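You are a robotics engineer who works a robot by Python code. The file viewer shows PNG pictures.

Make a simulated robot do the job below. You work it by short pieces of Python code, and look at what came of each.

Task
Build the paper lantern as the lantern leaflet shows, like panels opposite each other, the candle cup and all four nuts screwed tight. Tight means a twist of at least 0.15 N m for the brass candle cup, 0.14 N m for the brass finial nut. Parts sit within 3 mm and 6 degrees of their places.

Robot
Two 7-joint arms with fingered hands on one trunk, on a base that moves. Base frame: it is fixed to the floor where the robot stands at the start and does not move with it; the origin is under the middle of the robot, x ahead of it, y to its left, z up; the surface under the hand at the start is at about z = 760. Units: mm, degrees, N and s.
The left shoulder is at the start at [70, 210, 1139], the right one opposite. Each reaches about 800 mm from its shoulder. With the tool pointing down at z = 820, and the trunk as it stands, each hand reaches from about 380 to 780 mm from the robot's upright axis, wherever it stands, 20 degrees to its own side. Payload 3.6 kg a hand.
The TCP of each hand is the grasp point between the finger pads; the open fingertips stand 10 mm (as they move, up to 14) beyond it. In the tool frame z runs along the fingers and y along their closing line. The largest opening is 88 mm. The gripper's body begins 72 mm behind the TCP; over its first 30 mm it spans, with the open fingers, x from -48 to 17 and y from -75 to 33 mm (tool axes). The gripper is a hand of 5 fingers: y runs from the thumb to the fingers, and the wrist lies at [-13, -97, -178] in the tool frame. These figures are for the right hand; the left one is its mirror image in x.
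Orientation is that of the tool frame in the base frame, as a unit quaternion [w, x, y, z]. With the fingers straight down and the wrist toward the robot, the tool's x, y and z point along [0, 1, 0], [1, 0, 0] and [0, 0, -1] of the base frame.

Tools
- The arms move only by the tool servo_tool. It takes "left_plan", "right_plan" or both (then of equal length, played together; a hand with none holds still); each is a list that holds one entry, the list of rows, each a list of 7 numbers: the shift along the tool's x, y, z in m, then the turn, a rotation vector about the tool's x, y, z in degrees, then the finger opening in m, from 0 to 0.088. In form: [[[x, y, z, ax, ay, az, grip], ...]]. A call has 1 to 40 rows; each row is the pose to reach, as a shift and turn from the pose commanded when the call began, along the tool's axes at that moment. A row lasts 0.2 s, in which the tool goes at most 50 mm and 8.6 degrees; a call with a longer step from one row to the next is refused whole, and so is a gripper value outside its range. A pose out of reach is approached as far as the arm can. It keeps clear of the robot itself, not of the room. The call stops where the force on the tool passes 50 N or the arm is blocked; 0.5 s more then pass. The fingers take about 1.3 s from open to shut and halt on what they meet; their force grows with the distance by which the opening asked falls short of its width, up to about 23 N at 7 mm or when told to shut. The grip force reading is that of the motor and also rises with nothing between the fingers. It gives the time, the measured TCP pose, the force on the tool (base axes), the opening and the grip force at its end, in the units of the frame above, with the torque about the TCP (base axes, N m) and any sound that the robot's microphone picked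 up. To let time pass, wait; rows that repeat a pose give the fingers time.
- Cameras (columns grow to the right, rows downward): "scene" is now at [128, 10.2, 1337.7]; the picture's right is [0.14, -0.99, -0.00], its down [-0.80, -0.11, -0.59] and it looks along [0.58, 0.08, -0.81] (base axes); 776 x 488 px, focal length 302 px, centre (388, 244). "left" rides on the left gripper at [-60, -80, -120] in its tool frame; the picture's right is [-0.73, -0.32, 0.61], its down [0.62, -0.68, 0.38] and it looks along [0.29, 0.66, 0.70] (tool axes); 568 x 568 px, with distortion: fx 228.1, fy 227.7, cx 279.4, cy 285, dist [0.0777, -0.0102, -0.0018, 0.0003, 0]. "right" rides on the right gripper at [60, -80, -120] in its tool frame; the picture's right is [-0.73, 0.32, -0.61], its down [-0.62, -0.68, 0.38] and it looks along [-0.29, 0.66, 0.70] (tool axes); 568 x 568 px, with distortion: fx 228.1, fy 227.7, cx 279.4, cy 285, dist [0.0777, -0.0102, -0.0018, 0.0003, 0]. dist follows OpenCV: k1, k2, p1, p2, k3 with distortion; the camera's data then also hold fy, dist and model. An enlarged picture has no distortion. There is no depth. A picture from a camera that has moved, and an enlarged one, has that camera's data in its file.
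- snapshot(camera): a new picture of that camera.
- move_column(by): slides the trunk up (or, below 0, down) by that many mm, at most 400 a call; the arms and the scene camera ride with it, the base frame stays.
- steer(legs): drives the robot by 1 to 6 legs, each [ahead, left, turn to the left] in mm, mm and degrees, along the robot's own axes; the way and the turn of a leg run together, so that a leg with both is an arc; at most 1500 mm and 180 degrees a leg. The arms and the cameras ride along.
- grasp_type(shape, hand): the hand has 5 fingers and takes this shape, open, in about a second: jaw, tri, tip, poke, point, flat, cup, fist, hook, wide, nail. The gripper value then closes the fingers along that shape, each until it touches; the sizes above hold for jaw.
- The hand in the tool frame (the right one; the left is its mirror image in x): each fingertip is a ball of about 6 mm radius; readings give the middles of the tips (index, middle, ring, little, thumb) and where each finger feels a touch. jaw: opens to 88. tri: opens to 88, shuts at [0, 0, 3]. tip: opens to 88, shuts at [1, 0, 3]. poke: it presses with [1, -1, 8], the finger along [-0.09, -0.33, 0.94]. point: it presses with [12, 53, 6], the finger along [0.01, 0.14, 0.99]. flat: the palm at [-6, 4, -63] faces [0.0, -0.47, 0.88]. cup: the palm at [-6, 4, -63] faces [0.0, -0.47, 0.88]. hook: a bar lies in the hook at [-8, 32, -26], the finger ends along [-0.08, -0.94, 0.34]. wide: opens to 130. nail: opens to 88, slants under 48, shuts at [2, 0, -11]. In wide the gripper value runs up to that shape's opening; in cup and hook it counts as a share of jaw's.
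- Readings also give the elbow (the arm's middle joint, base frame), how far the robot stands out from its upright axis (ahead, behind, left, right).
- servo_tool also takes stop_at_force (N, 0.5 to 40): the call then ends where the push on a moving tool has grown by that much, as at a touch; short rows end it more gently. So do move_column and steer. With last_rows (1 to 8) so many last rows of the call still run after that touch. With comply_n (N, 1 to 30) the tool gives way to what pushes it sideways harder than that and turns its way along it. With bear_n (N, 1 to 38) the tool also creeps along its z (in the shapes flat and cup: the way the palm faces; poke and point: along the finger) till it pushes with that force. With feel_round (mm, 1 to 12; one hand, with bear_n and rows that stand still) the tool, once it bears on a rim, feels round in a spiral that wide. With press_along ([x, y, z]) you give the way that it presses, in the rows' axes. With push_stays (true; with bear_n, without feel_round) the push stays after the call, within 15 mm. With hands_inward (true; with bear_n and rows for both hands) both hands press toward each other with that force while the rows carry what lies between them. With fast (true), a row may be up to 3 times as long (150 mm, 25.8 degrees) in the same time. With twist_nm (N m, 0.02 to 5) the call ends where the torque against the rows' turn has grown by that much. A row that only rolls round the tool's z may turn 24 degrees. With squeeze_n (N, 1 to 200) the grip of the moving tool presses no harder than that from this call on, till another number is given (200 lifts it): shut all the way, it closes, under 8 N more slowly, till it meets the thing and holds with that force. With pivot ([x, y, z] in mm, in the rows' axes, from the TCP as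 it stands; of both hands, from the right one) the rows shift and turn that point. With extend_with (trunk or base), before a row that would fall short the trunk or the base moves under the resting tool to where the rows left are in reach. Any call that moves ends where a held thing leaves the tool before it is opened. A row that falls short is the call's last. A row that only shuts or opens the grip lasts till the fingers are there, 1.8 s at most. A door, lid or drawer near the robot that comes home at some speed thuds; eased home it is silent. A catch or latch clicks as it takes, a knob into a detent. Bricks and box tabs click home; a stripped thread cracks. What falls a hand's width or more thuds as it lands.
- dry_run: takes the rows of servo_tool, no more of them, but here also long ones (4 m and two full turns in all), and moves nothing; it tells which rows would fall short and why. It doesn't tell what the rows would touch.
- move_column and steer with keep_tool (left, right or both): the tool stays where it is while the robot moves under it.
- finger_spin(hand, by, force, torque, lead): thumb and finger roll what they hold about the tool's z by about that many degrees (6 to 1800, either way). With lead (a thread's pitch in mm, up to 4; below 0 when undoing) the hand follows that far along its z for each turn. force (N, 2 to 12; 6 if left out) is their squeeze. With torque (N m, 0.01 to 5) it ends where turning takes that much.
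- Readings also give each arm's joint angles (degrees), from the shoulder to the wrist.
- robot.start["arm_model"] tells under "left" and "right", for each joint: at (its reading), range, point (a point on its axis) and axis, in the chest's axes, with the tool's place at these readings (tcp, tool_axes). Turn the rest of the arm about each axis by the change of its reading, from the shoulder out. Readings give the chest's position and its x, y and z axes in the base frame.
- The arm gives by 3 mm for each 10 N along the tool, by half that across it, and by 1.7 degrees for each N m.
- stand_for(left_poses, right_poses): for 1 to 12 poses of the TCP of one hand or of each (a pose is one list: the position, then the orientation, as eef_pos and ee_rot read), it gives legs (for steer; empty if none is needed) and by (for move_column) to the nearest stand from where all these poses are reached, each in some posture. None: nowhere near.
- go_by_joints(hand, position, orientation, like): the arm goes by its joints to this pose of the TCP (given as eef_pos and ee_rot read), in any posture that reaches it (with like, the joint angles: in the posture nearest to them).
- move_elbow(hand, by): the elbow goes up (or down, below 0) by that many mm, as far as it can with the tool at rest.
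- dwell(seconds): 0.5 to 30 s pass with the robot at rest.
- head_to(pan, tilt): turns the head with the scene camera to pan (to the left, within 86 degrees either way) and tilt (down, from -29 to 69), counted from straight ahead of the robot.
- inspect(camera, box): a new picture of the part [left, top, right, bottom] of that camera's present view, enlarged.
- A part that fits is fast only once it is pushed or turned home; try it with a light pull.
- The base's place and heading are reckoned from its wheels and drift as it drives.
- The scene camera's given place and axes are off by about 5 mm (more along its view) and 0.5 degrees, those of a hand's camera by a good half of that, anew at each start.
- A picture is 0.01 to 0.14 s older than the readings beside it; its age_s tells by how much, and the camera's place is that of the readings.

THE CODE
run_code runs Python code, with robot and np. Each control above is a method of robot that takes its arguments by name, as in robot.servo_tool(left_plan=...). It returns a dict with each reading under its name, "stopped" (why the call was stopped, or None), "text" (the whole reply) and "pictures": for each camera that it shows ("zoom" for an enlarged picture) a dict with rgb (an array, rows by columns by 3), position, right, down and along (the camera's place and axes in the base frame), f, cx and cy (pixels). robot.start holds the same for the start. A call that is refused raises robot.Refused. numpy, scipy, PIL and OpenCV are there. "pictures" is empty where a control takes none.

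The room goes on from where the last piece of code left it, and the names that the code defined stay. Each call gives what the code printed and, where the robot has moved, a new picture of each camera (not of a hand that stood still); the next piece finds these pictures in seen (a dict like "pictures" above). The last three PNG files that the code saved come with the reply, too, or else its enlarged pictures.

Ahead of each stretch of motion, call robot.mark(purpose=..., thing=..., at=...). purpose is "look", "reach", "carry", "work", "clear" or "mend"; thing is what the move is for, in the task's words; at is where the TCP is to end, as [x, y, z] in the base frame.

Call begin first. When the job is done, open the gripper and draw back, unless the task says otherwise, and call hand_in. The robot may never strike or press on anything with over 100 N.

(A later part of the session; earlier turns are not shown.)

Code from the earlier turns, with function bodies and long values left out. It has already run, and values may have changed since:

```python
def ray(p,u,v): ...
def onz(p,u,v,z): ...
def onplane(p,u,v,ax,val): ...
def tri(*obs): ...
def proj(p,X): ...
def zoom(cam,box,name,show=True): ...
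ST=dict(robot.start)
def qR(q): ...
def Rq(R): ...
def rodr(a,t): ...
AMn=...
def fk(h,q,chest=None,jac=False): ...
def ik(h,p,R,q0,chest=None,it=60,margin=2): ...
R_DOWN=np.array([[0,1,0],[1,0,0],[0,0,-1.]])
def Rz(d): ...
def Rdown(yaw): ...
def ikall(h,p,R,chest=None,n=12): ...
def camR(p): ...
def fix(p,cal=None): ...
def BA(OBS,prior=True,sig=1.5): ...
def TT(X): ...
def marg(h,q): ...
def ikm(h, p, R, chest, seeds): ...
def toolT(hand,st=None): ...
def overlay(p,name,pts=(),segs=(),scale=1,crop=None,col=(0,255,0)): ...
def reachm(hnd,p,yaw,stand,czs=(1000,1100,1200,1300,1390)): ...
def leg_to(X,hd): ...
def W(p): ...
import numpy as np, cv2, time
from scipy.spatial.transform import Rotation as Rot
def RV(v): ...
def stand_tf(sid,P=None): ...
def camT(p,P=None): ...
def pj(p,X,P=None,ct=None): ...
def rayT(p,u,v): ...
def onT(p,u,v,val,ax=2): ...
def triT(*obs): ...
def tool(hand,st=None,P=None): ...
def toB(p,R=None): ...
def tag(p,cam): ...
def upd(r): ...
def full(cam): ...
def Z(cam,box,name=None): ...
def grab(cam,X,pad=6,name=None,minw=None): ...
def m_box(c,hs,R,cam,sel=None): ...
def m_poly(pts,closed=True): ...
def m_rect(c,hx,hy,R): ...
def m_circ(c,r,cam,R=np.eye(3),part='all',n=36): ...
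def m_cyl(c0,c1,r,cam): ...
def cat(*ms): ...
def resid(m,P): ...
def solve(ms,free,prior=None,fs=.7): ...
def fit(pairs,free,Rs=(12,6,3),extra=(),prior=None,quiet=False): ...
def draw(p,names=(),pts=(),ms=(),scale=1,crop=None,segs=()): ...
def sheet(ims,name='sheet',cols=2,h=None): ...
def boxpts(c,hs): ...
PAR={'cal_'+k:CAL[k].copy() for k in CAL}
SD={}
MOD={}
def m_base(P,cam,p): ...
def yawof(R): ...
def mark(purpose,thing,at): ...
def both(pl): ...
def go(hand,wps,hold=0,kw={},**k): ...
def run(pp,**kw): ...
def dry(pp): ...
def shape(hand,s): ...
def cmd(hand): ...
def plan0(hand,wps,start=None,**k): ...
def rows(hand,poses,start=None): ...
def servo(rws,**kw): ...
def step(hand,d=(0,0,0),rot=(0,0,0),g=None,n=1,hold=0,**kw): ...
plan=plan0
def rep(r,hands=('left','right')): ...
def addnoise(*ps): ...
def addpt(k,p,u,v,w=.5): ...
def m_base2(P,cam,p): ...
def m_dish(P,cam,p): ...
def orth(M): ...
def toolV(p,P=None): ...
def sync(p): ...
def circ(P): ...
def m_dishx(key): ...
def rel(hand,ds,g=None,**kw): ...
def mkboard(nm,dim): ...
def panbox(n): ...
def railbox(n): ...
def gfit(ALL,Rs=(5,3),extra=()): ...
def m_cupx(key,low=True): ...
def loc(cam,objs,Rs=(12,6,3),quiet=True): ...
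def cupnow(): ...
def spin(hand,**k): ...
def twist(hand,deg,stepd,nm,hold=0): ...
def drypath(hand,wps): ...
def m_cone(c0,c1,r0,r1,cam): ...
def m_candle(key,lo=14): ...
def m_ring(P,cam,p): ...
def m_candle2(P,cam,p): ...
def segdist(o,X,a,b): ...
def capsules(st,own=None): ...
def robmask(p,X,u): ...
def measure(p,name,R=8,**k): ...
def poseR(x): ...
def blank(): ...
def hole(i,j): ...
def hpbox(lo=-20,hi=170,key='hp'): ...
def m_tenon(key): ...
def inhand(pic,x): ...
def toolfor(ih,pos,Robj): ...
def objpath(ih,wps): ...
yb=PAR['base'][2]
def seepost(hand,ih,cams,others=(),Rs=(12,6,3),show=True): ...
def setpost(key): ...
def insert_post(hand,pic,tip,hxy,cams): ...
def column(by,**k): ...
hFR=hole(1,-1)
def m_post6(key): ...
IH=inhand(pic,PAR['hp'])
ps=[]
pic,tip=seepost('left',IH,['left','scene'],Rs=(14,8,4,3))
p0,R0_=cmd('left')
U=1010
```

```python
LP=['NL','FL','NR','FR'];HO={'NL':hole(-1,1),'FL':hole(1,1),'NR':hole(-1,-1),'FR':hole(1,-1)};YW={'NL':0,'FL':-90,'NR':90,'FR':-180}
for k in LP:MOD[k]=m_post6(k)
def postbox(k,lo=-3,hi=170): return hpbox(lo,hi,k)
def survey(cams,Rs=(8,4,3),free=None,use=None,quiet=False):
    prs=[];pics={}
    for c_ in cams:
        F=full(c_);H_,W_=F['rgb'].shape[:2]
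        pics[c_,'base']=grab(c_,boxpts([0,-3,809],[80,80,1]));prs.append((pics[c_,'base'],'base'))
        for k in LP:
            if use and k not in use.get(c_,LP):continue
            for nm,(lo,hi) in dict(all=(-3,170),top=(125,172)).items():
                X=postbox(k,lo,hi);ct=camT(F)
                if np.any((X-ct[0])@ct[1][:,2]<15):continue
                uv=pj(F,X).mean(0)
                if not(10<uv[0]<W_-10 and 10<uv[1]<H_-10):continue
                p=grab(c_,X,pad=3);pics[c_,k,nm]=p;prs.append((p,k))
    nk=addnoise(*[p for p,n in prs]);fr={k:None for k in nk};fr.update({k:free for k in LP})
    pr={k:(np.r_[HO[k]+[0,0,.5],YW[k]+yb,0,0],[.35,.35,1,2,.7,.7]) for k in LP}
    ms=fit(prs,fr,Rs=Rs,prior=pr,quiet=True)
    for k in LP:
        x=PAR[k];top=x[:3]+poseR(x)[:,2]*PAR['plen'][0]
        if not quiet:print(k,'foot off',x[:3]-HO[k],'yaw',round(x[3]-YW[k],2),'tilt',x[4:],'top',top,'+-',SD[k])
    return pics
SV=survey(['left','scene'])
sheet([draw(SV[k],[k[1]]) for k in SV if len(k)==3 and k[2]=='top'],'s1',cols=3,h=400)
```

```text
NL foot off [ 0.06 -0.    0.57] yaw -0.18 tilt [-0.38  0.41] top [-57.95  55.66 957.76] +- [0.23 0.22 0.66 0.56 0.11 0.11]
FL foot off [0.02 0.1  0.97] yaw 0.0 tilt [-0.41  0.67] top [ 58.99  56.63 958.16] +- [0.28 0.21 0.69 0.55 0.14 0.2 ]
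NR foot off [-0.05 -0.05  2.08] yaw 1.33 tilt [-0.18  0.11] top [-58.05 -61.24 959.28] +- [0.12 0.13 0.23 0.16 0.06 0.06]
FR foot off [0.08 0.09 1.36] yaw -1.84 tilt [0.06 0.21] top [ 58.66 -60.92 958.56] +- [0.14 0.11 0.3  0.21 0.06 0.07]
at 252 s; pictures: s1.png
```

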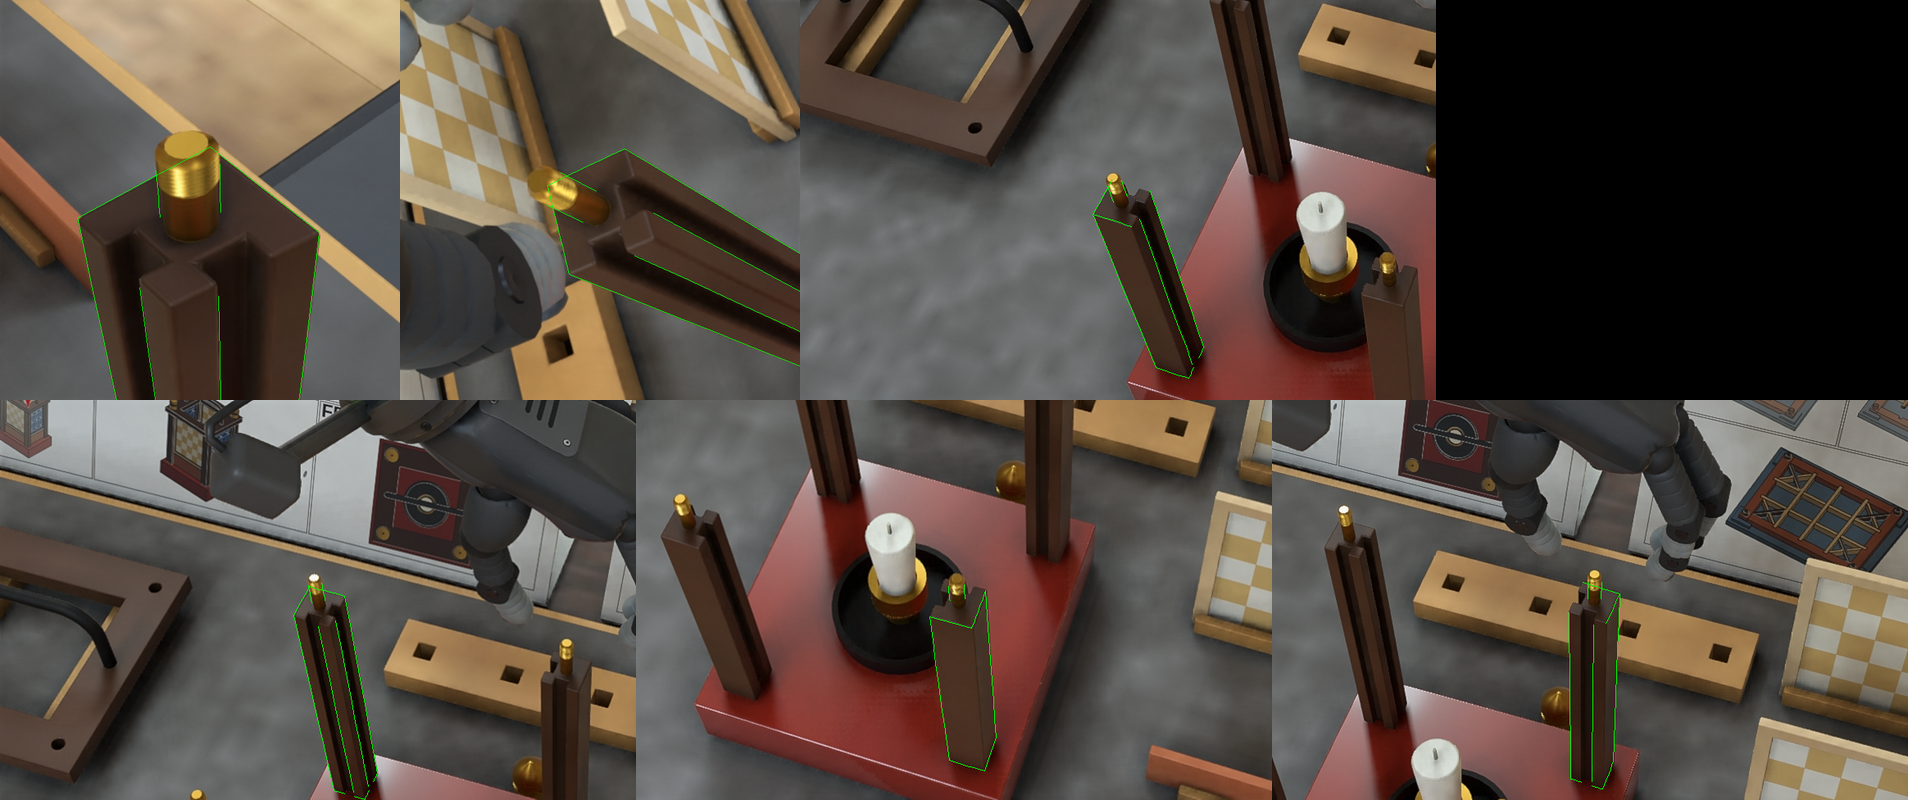

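```python
PAR['plen'][0]=149.2
P,R=tool('left');f_=lambda x,y,z:P+R@np.array([-x,y,z],float)
q=ST['left_joint angles'];Rs,ts=stand_tf(1)
def armpts(h,st=None):
    st=st or ST;q=st[h+'_joint angles'];m=AMn[h];R=np.eye(3);t=np.zeros(3);pts=[];axs=[]
    for i in range(7):
        pts.append(R@m['pt'][i]+t);axs.append(R@m['ax'][i]);Ri=rodr(m['ax'][i],np.radians(q[i]-m['at'][i]));t=R@(m['pt'][i]-Ri@m['pt'][i])+t;R=R@Ri
    C=np.array(st['chest axes']).T;Rs,ts=stand_tf(st['sid'])
    return (np.array(pts)@C.T+st['chest position'])@Rs.T+ts,np.array(axs)@C.T@Rs.T
pts,axs=armpts('left');w=f_(-12.5,-97.6,-177.4);print(pts,w)
A=grab('scene',np.array([P,w+[0,60,50],w+[0,120,0],P+[0,-30,-30],f_(60,-80,-120)+[0,30,-30]]),pad=14)
def cylsegs(c0,c1,r,cam):
    ax=(c1-c0)/np.linalg.norm(c1-c0);Rr=Rot.align_vectors([ax],[[0,0,1]])[0].as_matrix()
    M=cat(m_circ(c0,r,cam,Rr),m_circ(c1,r,cam,Rr),m_cyl(c0,c1,r,cam));return list(zip(M[0],M[1]))
cam_=camT(A)[0];hx=R@np.array([0,.605,.796]);j7=f_(-12.5,-64.3,-133.7)
segs=cylsegs(w-axs[5]*33,w+axs[5]*33,33,cam_)+cylsegs(j7-hx*5,j7+hx*15,33,cam_)+cylsegs(w,pts[4],33,cam_)
B2=Z('left',[300,0,400,130])
sheet([draw(A,segs=segs,pts=[f_(60,-80,-120),w,j7]+[P+R@np.array(t) for t in ST['left_fingertips']],scale=1.5)],'s1')
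```

```text
[[-387.97  -53.82 1284.18]
 [-399.93   13.02 1284.2 ]
 [-337.05   79.63 1275.58]
 [-170.15  215.23 1248.51]
 [ -84.98  174.65 1223.41]
 [  54.78   42.62 1175.55]
 [  59.56    7.55 1133.6 ]] [  56.17   43.69 1172.13]
at 252 s; pictures: s1.png
```

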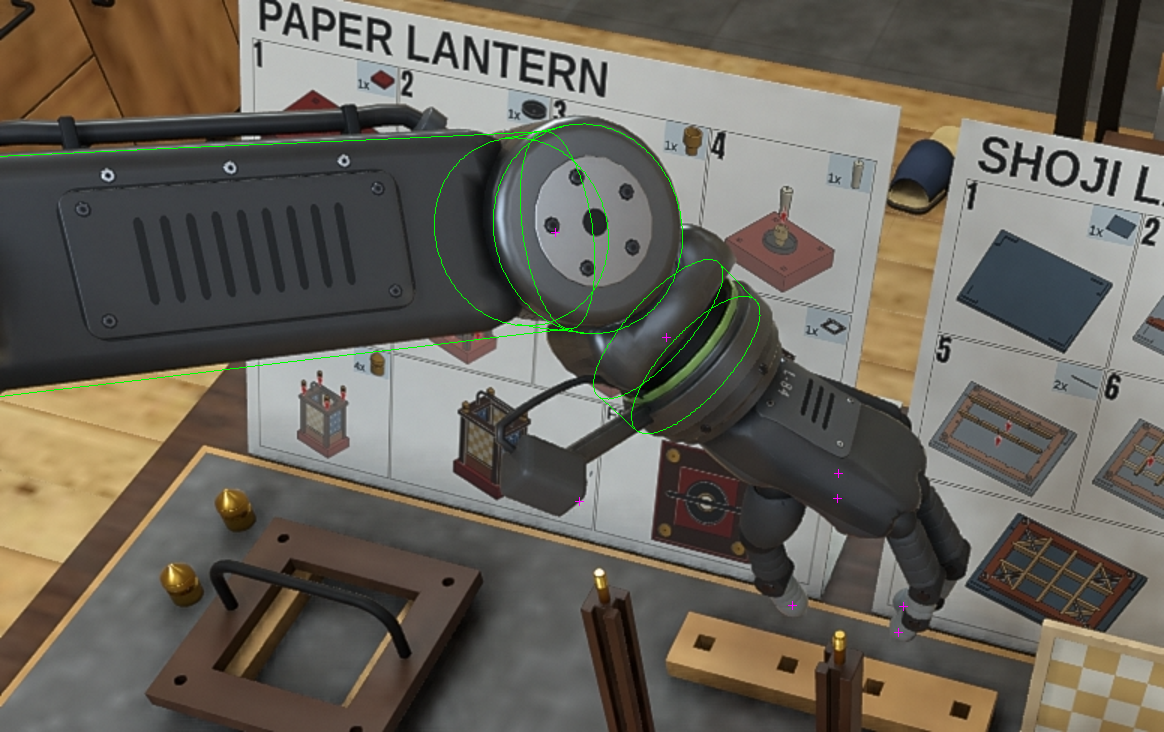

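```python
def m_board6(key,dim):
    def f_(P,cam,p):
        x=P[key];R=poseR(x);hl_,ht,H=P[dim]
        return m_box(x[:3]+R@[0,0,H/2],[ht,hl_,H/2],R,cam,lambda ax,s,sil:sil or s[2]>0)
    return f_
MOD['hr']=m_board6('hr','rdim');MOD['hn']=m_board6('hn','ndim')
def boardbox(key,dim,ylo=-1,yhi=1,zlo=0,zhi=None):
    x=PAR[key];hl_,ht,H=PAR[dim];zhi=H if zhi is None else zhi
    return x[:3]+boxpts([0,(ylo+yhi)/2*hl_,(zlo+zhi)/2],[ht+2,(yhi-ylo)/2*hl_+2,(zhi-zlo)/2+2])@poseR(x).T
L=loc('right',['rail2','rail3','rail0']);sync(L['rail2'])
print(PAR['rail2'],PAR['rdim'])
rz=PAR['zt'][0]+PAR['rdim'][2]-5.5
tg=np.array([PAR['rail2'][0]+.7,PAR['rail2'][1]+22,rz])
mark('reach','rail',tg)
pp=both({'left':([((50,0,1012),-83,None),((10,200,1020),-85,24)],),'right':([(tg+[0,0,32],.4,24),(tg+[0,0,18],.4,22)],)})
dry(pp);r=run(pp)
L=loc('right',['rail2','rail3','rail0']);print(toolV(L['rail2'])[0],tg)
sheet([draw(L['rail2'],['rail2'])],'s2')
```

```text
loc right [ 0.34  0.38 -0.76  0.03 -0.01  0.05] +- [0.22 0.21 0.13 0.06 0.06 0.03] med 0.13 inl 0.93
visual-cmd [-0.48 -2.16  4.48] [ 0.03 -0.02 -0.26]
[ -28.16 -354.39    0.39    0.11] [52.39  2.4  33.68]
dry: every row is in reach
left fingertips at the last pose, as now bent (base frame): [[402.0, 160.0, 1017.0], [415.0, 165.0, 1017.0], [415.0, 198.0, 1067.0], [423.0, 203.0, 1072.0], [389.0, 207.0, 1018.0]]
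right fingertips at the last pose, as now bent (base frame): [[554.0, -315.0, 814.0], [559.0, -329.0, 814.0], [541.0, -350.0, 864.0], [543.0, -360.0, 869.0], [521.0, -334.0, 815.0]]
t 254.8 stopped: None
  > left joints allow a turn about the tool's z of: [20.0, -190.0]
  > right joints allow a turn about the tool's z of: [10.0, -340.0]
  left T [   8.16  199.57 1019.7 ] yaw -84.8 z [0.004, 0.003, -1.0] F [ 0.52  0.88 -0.3 ] M [ 0.02  0.   -0.02] w 23.1 gf 0.0 q [82.4, 61.2, -95.3, 77.0, 126.9, -73.1, -88.9] chest z 1287.6
  right T [ -27.69 -333.4   816.7 ] yaw 0.1 z [0.0, 0.0, -1.0] F [-0.64 -0.31 -0.3 ] M [-0.02 -0.03  0.01] w 23.9 gf 0.1 q [60.0, 49.8, -120.0, 118.0, 1.6, -70.0, 116.3] chest z 1287.6
   read-cmd [-1.84 -0.43 -0.3   0.2  -0.26  0.19]
   read-cmd [-0.23 -1.01 -1.08 -0.    0.   -0.27]
loc right [-0.42  0.42 -0.21  0.03 -0.07 -0.01] +- [0.17 0.16 0.1  0.05 0.06 0.03] med 0.11 inl 0.98
[ -27.23 -333.16  817.24] [ -27.46 -332.39  799.78]
at 255 s; pictures: scene, right, left, s2.png
```

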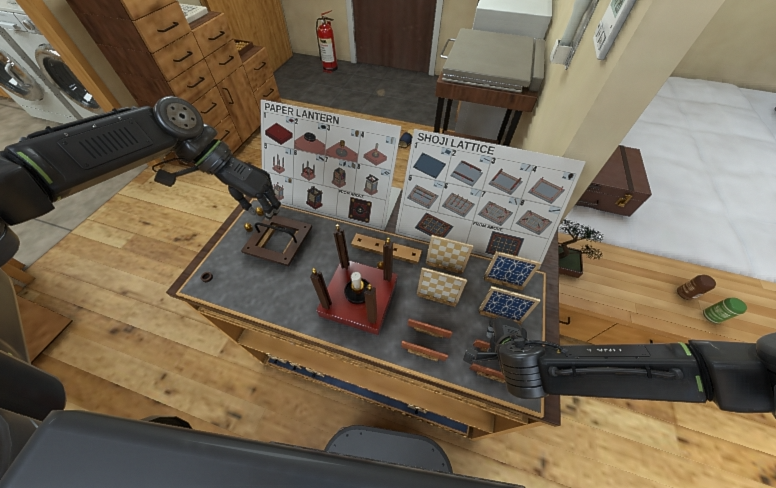

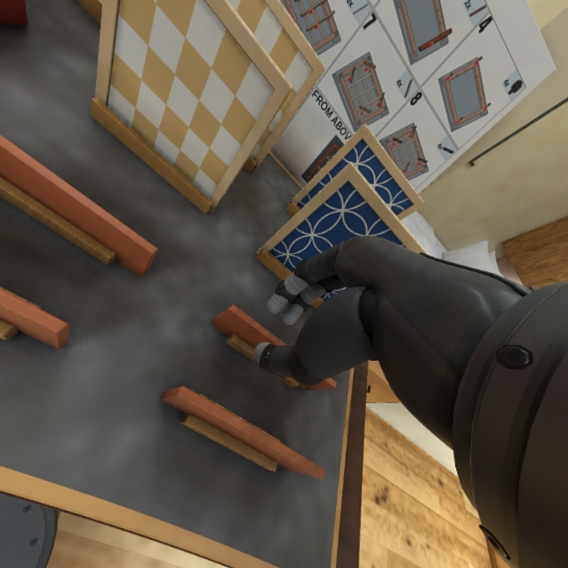

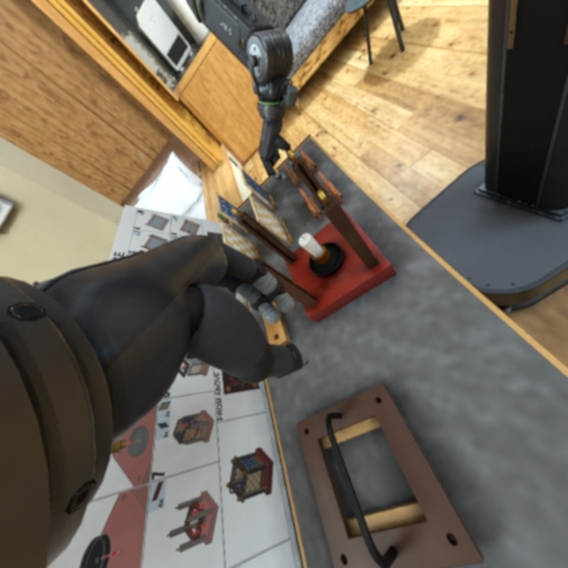

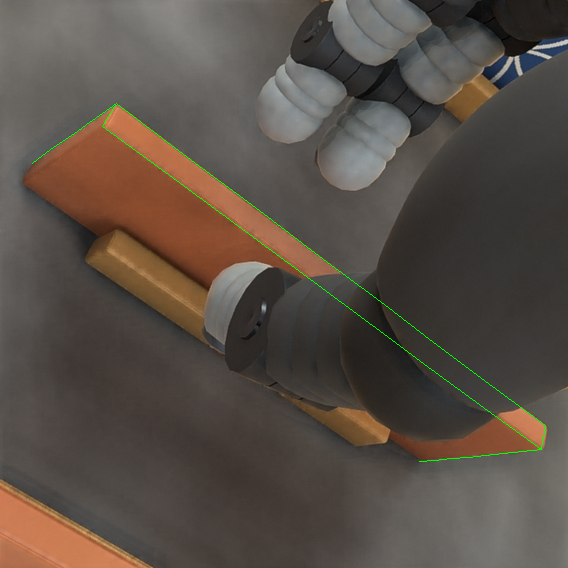

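```python
sync(L['rail2'])
ps=plan('right',[(tg,.4,18)],v=10)
r=run({'right':ps+[(ps[-1][0],ps[-1][1],0)]*2},squeeze_n=10);print(ST['right_fingertips'])
def slot(side):
    a,b={'left':('NL','FL'),'right':('NR','FR'),'near':('NL','NR'),'far':('FL','FR')}[side];return (HO[a]+HO[b])/2
def ih_nom(hand,off,depth): # board centre-bottom in the tool frame, tool at yaw 0
    return (np.array([off,-.7,depth]),R_DOWN.T.copy())
IH=ih_nom('right',-22,28.2);sL=slot('left')
mark('carry','rail',toolfor(IH,sL,Rz(yb+90))[0])
p0=cmd('right')[0]
wp=[(p0+[0,0,25],None,None),(p0+[0,5,115],4,None)]+objpath(IH,[((-10,-200,985),55),((-1,-60,1003),88),(sL+[0,0,192],yb+90),(sL+[0,0,180],yb+90)])
pp={'right':plan('right',wp,v=36,w=7,rnd=8)};dry(pp);r=run(pp)
def poseof(pic,ih):
    P,R=toolV(pic);Ro=R@ih[1];yw=np.degrees(np.arctan2(Ro[1,0],Ro[0,0]));tl=np.degrees(Rot.from_matrix(Ro@Rz(yw).T).as_rotvec())
    return np.r_[P+R@ih[0],yw,tl[:2]]
for k in LP:PAR[k][:3]=HO[k]+[0,0,.2];PAR[k][4:]=0
SV=survey(['right','left','scene'],free=[3,4,5])
PAR['hr']=poseof(SV['right','base'],IH);print(PAR['hr'])
Hs=[grab(c,boardbox('hr','rdim'),pad=10) for c in('right','left','scene')]
sheet([draw(p,['hr']+LP) for p in Hs],'s1',cols=3)
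```

```text
visual-cmd [ 0.23 -0.77 -0.55] [-0.06 -0.11 -0.27]
t 257.8 stopped: None
  > left_mean force: [-0.08, -0.01, 0.21]
  > right_mean force: [0.57, 0.42, -0.03]
  > right_touch: [[7.2, 1.2, 4.6], [-6.3, 1.5, 3.9], -, -, [-0.3, -3.2, 2.6]]
  > right joints allow a turn about the tool's z of: [20.0, -340.0]
  right T [ -27.14 -330.95  800.6 ] yaw 0.5 z [-0.002, -0.001, -1.0] F [1.11 0.46 0.5 ] M [ 0.04  0.04 -0.02] w 2.1 gf 10.3 q [57.8, 48.2, -119.8, 114.4, -0.1, -68.4, 117.2] chest z 1287.6
   read-cmd [ 0.32  1.44  0.82 -0.07  0.09  0.14]
[[7.9, 5.0, 3.0], [-5.9, 4.6, 3.3], [-20.9, -6.8, -51.4], [-29.4, -6.3, -55.8], [-0.2, -8.6, 2.1]]
dry: every row is in reach
right fingertips at the last pose, as now bent (base frame): [[405.0, 42.0, 1014.0], [417.0, 46.0, 1014.0], [435.0, 41.0, 1068.0], [444.0, 43.0, 1073.0], [416.0, 32.0, 1015.0]]
t 262.8 stopped: None
  > right_touch: [[6.5, 0.7, 3.1], [-7.2, 0.7, 3.9], -, -, [0.2, -3.5, 2.2]]
  > right joints allow a turn about the tool's z of: [0.0, -60.0]
  right T [ -24.86   58.   1016.  ] yaw 90.9 z [-0.006, -0.001, -1.0] F [-0.39 -0.5  -0.3 ] M [ 0.01 -0.    0.02] w 1.4 gf 9.4 q [95.1, -1.2, -113.2, 83.7, 96.4, -30.5, 3.0] chest z 1288.2
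   read-cmd [-1.94  2.38 -1.4  -0.06  0.36  0.48]
NL foot off [0.  0.  0.2] yaw -0.52 tilt [-0.04 -0.02] top [-59.13  54.77 958.6 ] +- [0.   0.   0.   0.15 0.04 0.04]
FL foot off [0.  0.  0.2] yaw -0.33 tilt [ 0.11 -0.02] top [ 57.17  55.18 958.6 ] +- [0.   0.   0.   0.18 0.04 0.05]
NR foot off [0.  0.  0.2] yaw 1.94 tilt [-0.09  0.02] top [-58.24 -61.41 958.6 ] +- [0.   0.   0.   0.11 0.04 0.03]
FR foot off [0.  0.  0.2] yaw -1.38 tilt [0.12 0.05] top [ 58.16 -61.17 958.6 ] +- [0.   0.   0.   0.29 0.05 0.05]
[ -3.88  58.28 988.65  90.8   -0.04   0.43]
at 263 s; pictures: scene, right, s1.png
```

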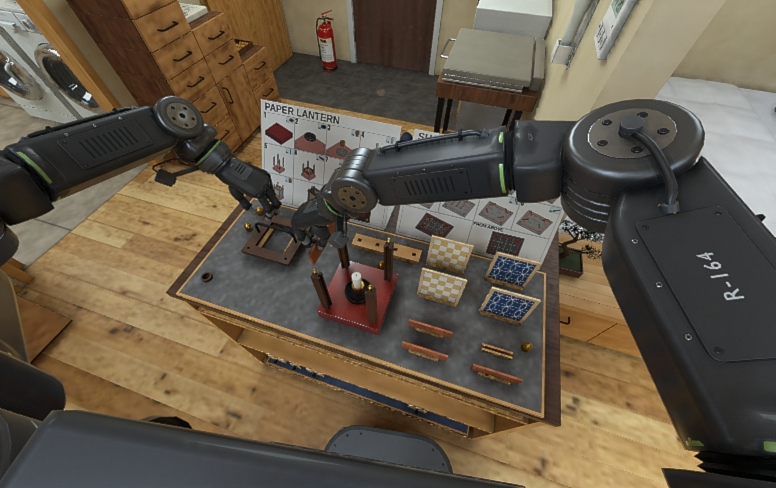

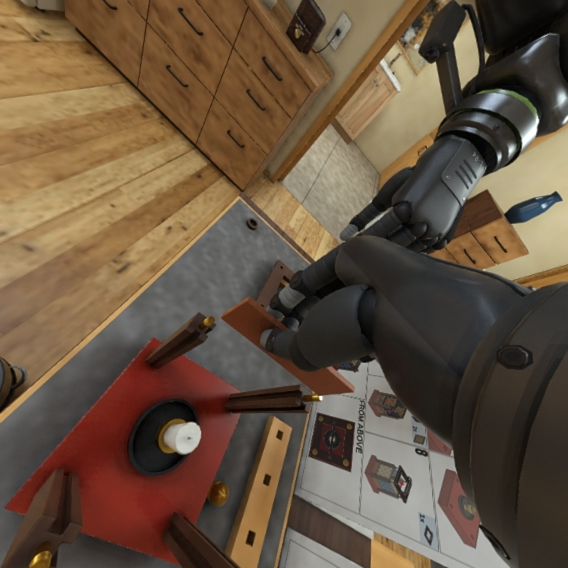

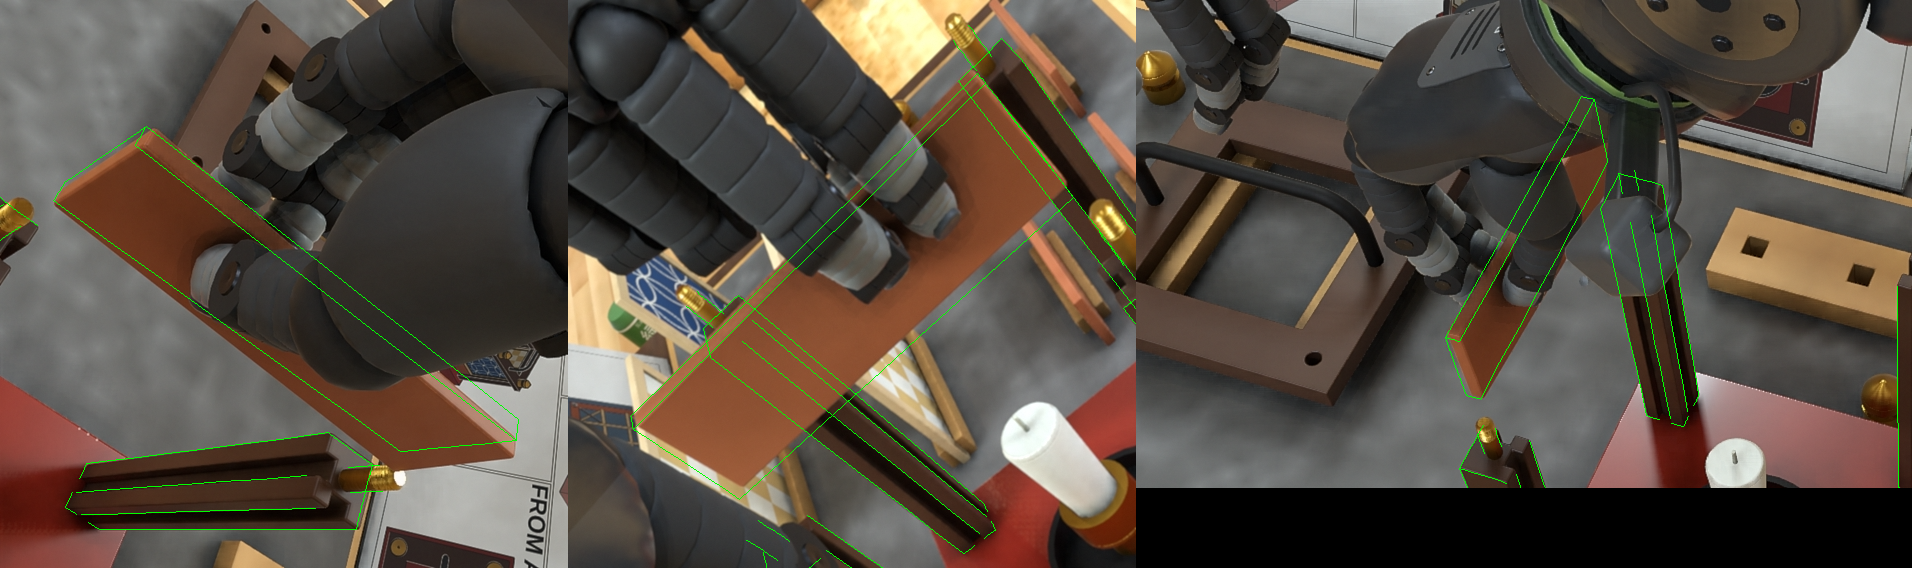

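```python
x0=PAR['hr'].copy()
m_=fit([(p,'hr') for p in Hs],{'hr':None,'rdim':[0,2]},Rs=(22,12,6,3),prior={'hr':(x0,[3,3,2,4,4,3]),'rdim':(PAR['rdim'].copy(),[.3,.1,1.5])})
def ends(key,dim,side):
    x=PAR[key];R=poseR(x);hl_=PAR[dim][0];a,b={'left':('NL','FL'),'right':('NR','FR'),'near':('NL','NR'),'far':('FL','FR')}[side]
    T_=[PAR[k][:3]+poseR(PAR[k])[:,2]*PAR['plen'][0] for k in(a,b)];mid=(T_[0]+T_[1])/2;dirv=(T_[1]-T_[0])/np.linalg.norm(T_[1]-T_[0])
    for s in(-1,1):
        e=x[:3]+R[:,1]*s*hl_;t=mid+dirv*np.sign(R[:,1]@dirv)*s*hl_;print('  end',e,'to groove',t-e)
    yw=np.degrees(np.arctan2(dirv[1],dirv[0]))+90;yw=yw+180*round((x[3]-yw)/180)
    return mid,yw
mid,yw=ends('hr','rdim','left');print(mid,yw)
sheet([draw(p,['hr']) for p in Hs],'s1',cols=3)
```

```text
fit med 0.29 px
  hr [ -2.65  55.38 989.52  90.    -3.26   1.94] +- [0.1  0.14 0.11 0.18 0.15 0.13]
  rdim [53.7   2.4  32.99] +- [0.11 0.   0.09]
  end [ 51.03  55.32 987.7 ] to groove [  1.7   -0.16 -29.1 ]
  end [-56.32  55.43 991.34] to groove [  1.64  -0.65 -32.73]
[ -0.98  54.97 958.6 ] 90.20333375420898
at 263 s; pictures: s1.png
```

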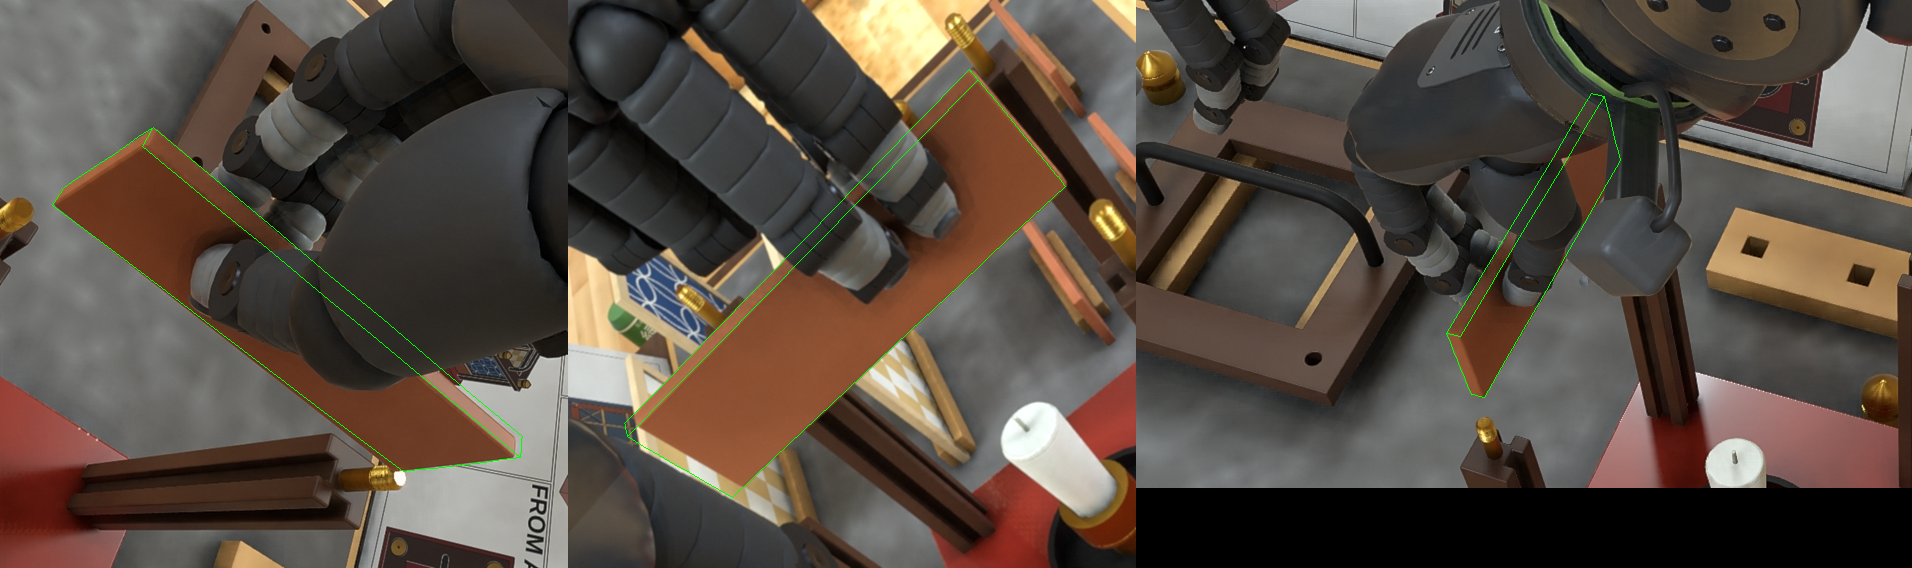

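```python
PAR['rdim']=np.array([52.45,2.4,33.1]);PAR['hr'][0]-=1.2
E=[grab(c,boardbox('hr','rdim',a_,b_),pad=6) for c in('right','left') for a_,b_ in((-1,-.6),(.6,1))]
m_=fit([(p,'hr') for p in Hs+E],{'hr':None,'rdim':[2]},Rs=(8,5,3),prior={'hr':(x0,[3,3,2,4,4,3]),'rdim':(PAR['rdim'].copy(),[.3,.1,.7])})
mid,yw=ends('hr','rdim','left');print(mid,yw)
sheet([draw(p,['hr']) for p in E],'s1',cols=2,h=450)
```

```text
fit med 0.38 px
  hr [ -4.16  54.69 989.15  89.08  -3.23   2.52] +- [0.03 0.07 0.05 0.09 0.09 0.06]
  rdim [52.45  2.4  33.06] +- [0.   0.   0.05]
  end [ 48.23  53.79 986.89] to groove [  3.24   1.37 -28.29]
  end [-56.55  55.6  991.41] to groove [  3.13  -0.82 -32.81]
[ -0.98  54.97 958.6 ] 90.20333375420898
at 263 s; pictures: s1.png
```

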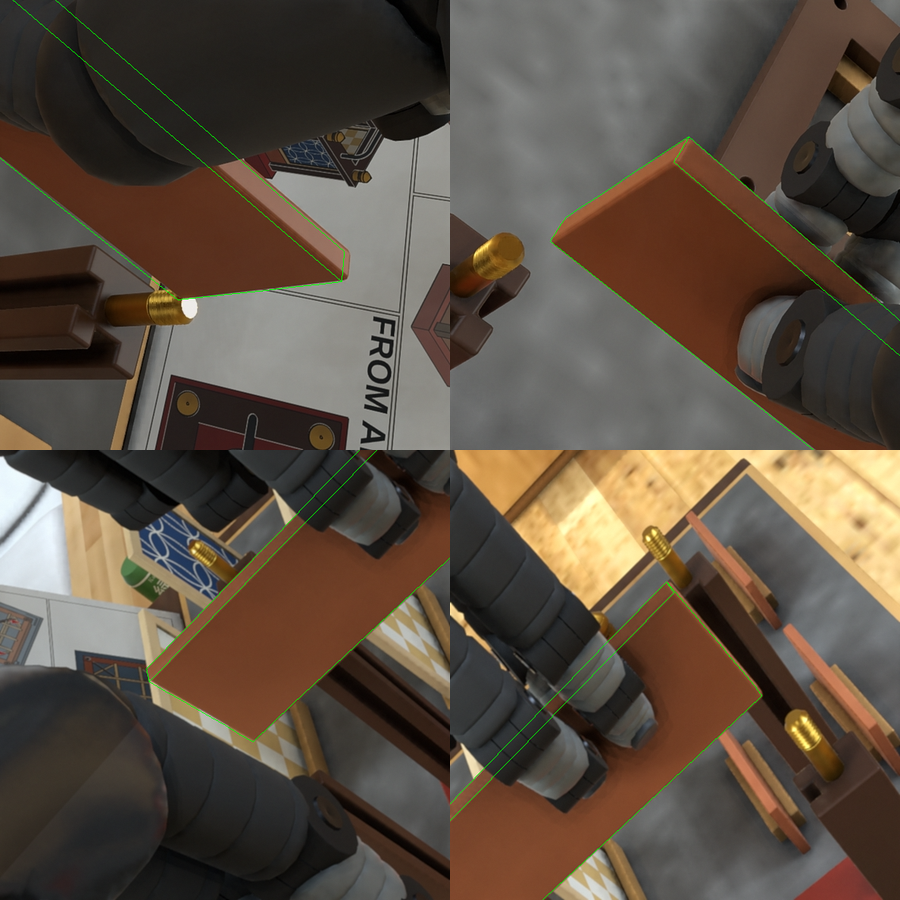

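```python
IH=inhand(Hs[0],PAR['hr']);sync(Hs[0]);print(IH[0])
r=run({'right':plan('right',objpath(IH,[(mid+[0,0,23],yw),(mid+[0,0,4],yw)]),v=8,w=2,rnd=3)})
def seeboard(hand,ih,key,dim,side,cams,Rs=(12,6,3),zhi=None,show=True,posts_free=[3,4,5],pri=(2,2,1.5,2,2,2)):
    SV=survey(cams,free=posts_free,quiet=True)
    x0=poseof(SV[hand,'base'],ih);PAR[key]=x0.copy();print('predicted',x0)
    Hs=[grab(c,boardbox(key,dim),pad=8) for c in cams];E=[]
    for c_ in cams:
        for a_,b_ in((-1,-.6),(.6,1)):
            X=boardbox(key,dim,a_,b_,-8,zhi);F=full(c_);uv=pj(F,X).mean(0)
            if 5<uv[0]<F['rgb'].shape[1]-5 and 5<uv[1]<F['rgb'].shape[0]-5:E.append(grab(c_,X,pad=6))
    fit([(p,key) for p in Hs+E],[key],Rs=Rs,prior={key:(x0,list(pri))})
    mid,yw=ends(key,dim,side)
    a,b={'left':('NL','FL'),'right':('NR','FR'),'near':('NL','NR'),'far':('FL','FR')}[side]
    if show:sheet([draw(p,[key,a,b]) for p in E],'s1',cols=3,h=420)
    return Hs[cams.index(hand)],mid,yw
pic,mid,yw=seeboard('right',IH,'hr','rdim','left',['right','left','scene'])
```

```text
visual-cmd [-2.75  3.08 -0.39] [-0.04  0.43  0.41]
[-21.67  -4.29  27.7 ]
t 265.0 stopped: None
  > right_touch: [[8.0, 2.2, 3.1], [-6.4, 1.2, 3.2], -, -, [1.0, -4.0, 2.1]]
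  > right joints allow a turn about the tool's z of: [0.0, 0.0]
  right T [-22.48  55.14 989.4 ] yaw 91.6 z [0.037, 0.057, -0.998] F [0.26 0.44 0.5 ] M [-0.03 -0.02  0.02] w 0.9 gf 10.2 q [94.4, -1.0, -117.9, 85.2, 89.6, -22.6, 7.1] chest z 1284.7
   read-cmd [ 1.26 -1.83 -0.27  0.04 -0.09 -0.37]
predicted [  0.01  52.03 963.8   89.86  -0.02  -0.23]
fit med 0.39 px
  hr [  0.6   52.05 962.84  88.65  -2.38  -1.69] +- [0.03 0.06 0.04 0.08 0.1  0.06]
  end [ 53.01  50.85 964.44] to groove [-1.61  4.98 -5.84]
  end [-51.81  53.25 961.25] to groove [-1.68  1.56 -2.65]
at 265 s; pictures: scene, right, s1.png
```

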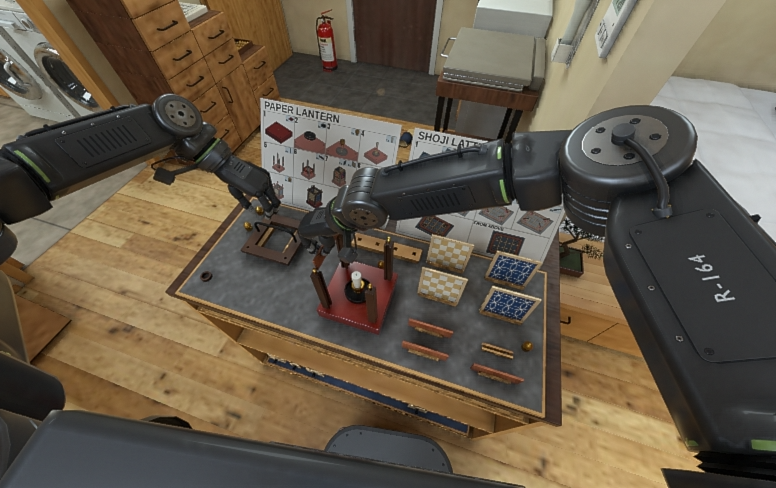

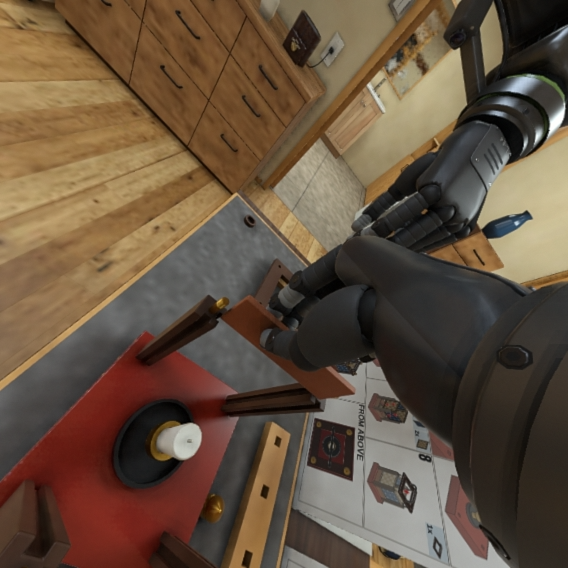

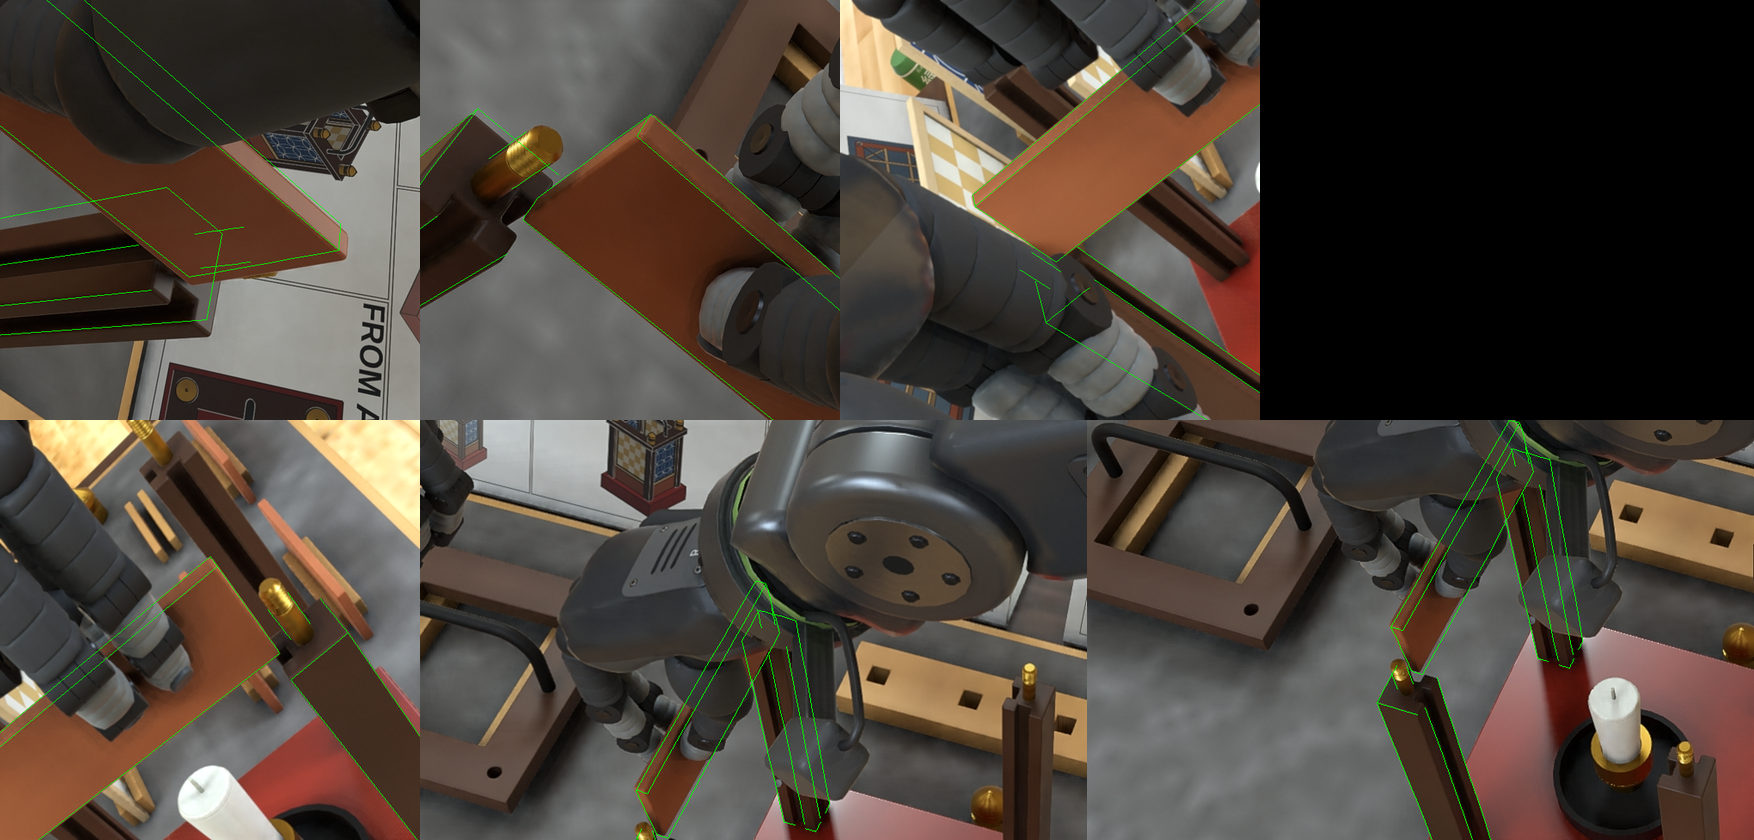

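```python
def coarse(cam,objs,Rs=(5,3,2)):
    F=full(cam);H_,W_=F['rgb'].shape[:2];k=addnoise(F)[0];PAR[k]=np.zeros(6)
    if cam!='scene':
        X=np.r_[boxpts([0,-3,885],[80,80,85])];ct=camT(F);X=X[(X-ct[0])@ct[1][:,2]>20];uv=np.clip(pj(F,X),0,[W_,H_])
        c_=(uv.min(0)+uv.max(0))/2;s=np.clip((uv.max(0)-uv.min(0)).max(),120,330);lo=np.clip(c_-s/2,0,W_-s)
        Zp=Z(cam,[lo[0],lo[1],lo[0]+s,lo[1]+s]);ps=[F,Zp]
    else: ps=[F]
    pr={k:(np.zeros(6),[1.,1.,1.,.12,.12,.12])}
    fit([(F,n) for n in objs],[k],Rs=Rs,prior=pr,quiet=True)
    if len(ps)>1:fit([(ps[1],n) for n in objs],[k],Rs=(5,3),prior=pr,quiet=True)
    return ps[-1]
def survey(cams,Rs=(6,4,3),free=None,quiet=False,extra={}):
    prs=[];pics={}
    for c_ in cams:
        pics[c_,'wide']=coarse(c_,['base']+LP+extra.get(c_,[]))
        F=full(c_);H_,W_=F['rgb'].shape[:2]
        pics[c_,'base']=grab(c_,boxpts([0,-3,809],[80,80,1]));prs.append((pics[c_,'base'],'base'))
        for k in LP:
            for nm,(lo,hi) in dict(all=(-3,170),top=(125,172)).items():
                X=postbox(k,lo,hi);ct=camT(F)
                if np.any((X-ct[0])@ct[1][:,2]<15):continue
                uv=pj(F,X).mean(0)
                if not(10<uv[0]<W_-10 and 10<uv[1]<H_-10):continue
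                p=grab(c_,X,pad=3);pics[c_,k,nm]=p;prs.append((p,k))
    nk=addnoise(*[p for p,n in prs]);fr={k:None for k in nk}
    if free:fr.update({k:free for k in LP})
    pr={k:(np.r_[HO[k]+[0,0,.2],YW0[k],0,0],[.35,.35,1,.5,.25,.25]) for k in LP}
    pr.update({k:(np.zeros(6),[1.,1.,1.,.12,.12,.12]) for k in nk})
    ms=fit(prs,fr,Rs=Rs,prior=pr,quiet=True)
    for c_,k in zip(cams,nk):
        rs=np.concatenate([resid(m,PAR) for m in ms if m['p']['cam']==c_]);print('loc',c_,PAR[k],'med %.2f inl %.2f'%(np.median(np.abs(rs)),np.mean(np.abs(rs)<1)))
    print('tilts',{k:PAR[k][4:].round(2).tolist() for k in LP})
    return pics
YW0={'NL':-.5,'FL':-90.3,'NR':91.9,'FR':-181.4}
for k in LP:PAR[k][3]=YW0[k];PAR[k][4:]=0
pic,mid,yw=seeboard('right',IH,'hr','rdim','left',['right','left','scene'],Rs=(16,8,4,3))
print(toolV(pic)[0],cmd('right')[0])
```

```text
loc right [ 0.55  0.14  1.72  0.18  0.04 -0.09] med 0.22 inl 0.93
loc left [ 0.78 -0.69  0.53  0.02 -0.12 -0.04] med 0.20 inl 0.92
loc scene [ 0.82  1.15  0.51  0.11 -0.05 -0.04] med 0.15 inl 0.96
tilts {'NL': [0.05, -0.07], 'FL': [0.17, -0.07], 'NR': [0.09, 0.01], 'FR': [0.09, 0.0]}
predicted [  0.43  54.21 962.86  90.07   0.15  -0.21]
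fit med 0.38 px
  hr [  0.59  52.61 963.47  88.22  -2.34  -1.4 ] +- [0.03 0.06 0.04 0.08 0.09 0.06]
  end [ 53.    51.01 964.81] to groove [-1.65  4.   -6.21]
  end [-51.82  54.21 962.12] to groove [-1.73  0.35 -3.52]
[-22.43  56.2  989.85] [-23.74  56.98 989.67]
at 265 s; pictures: s1.png
```

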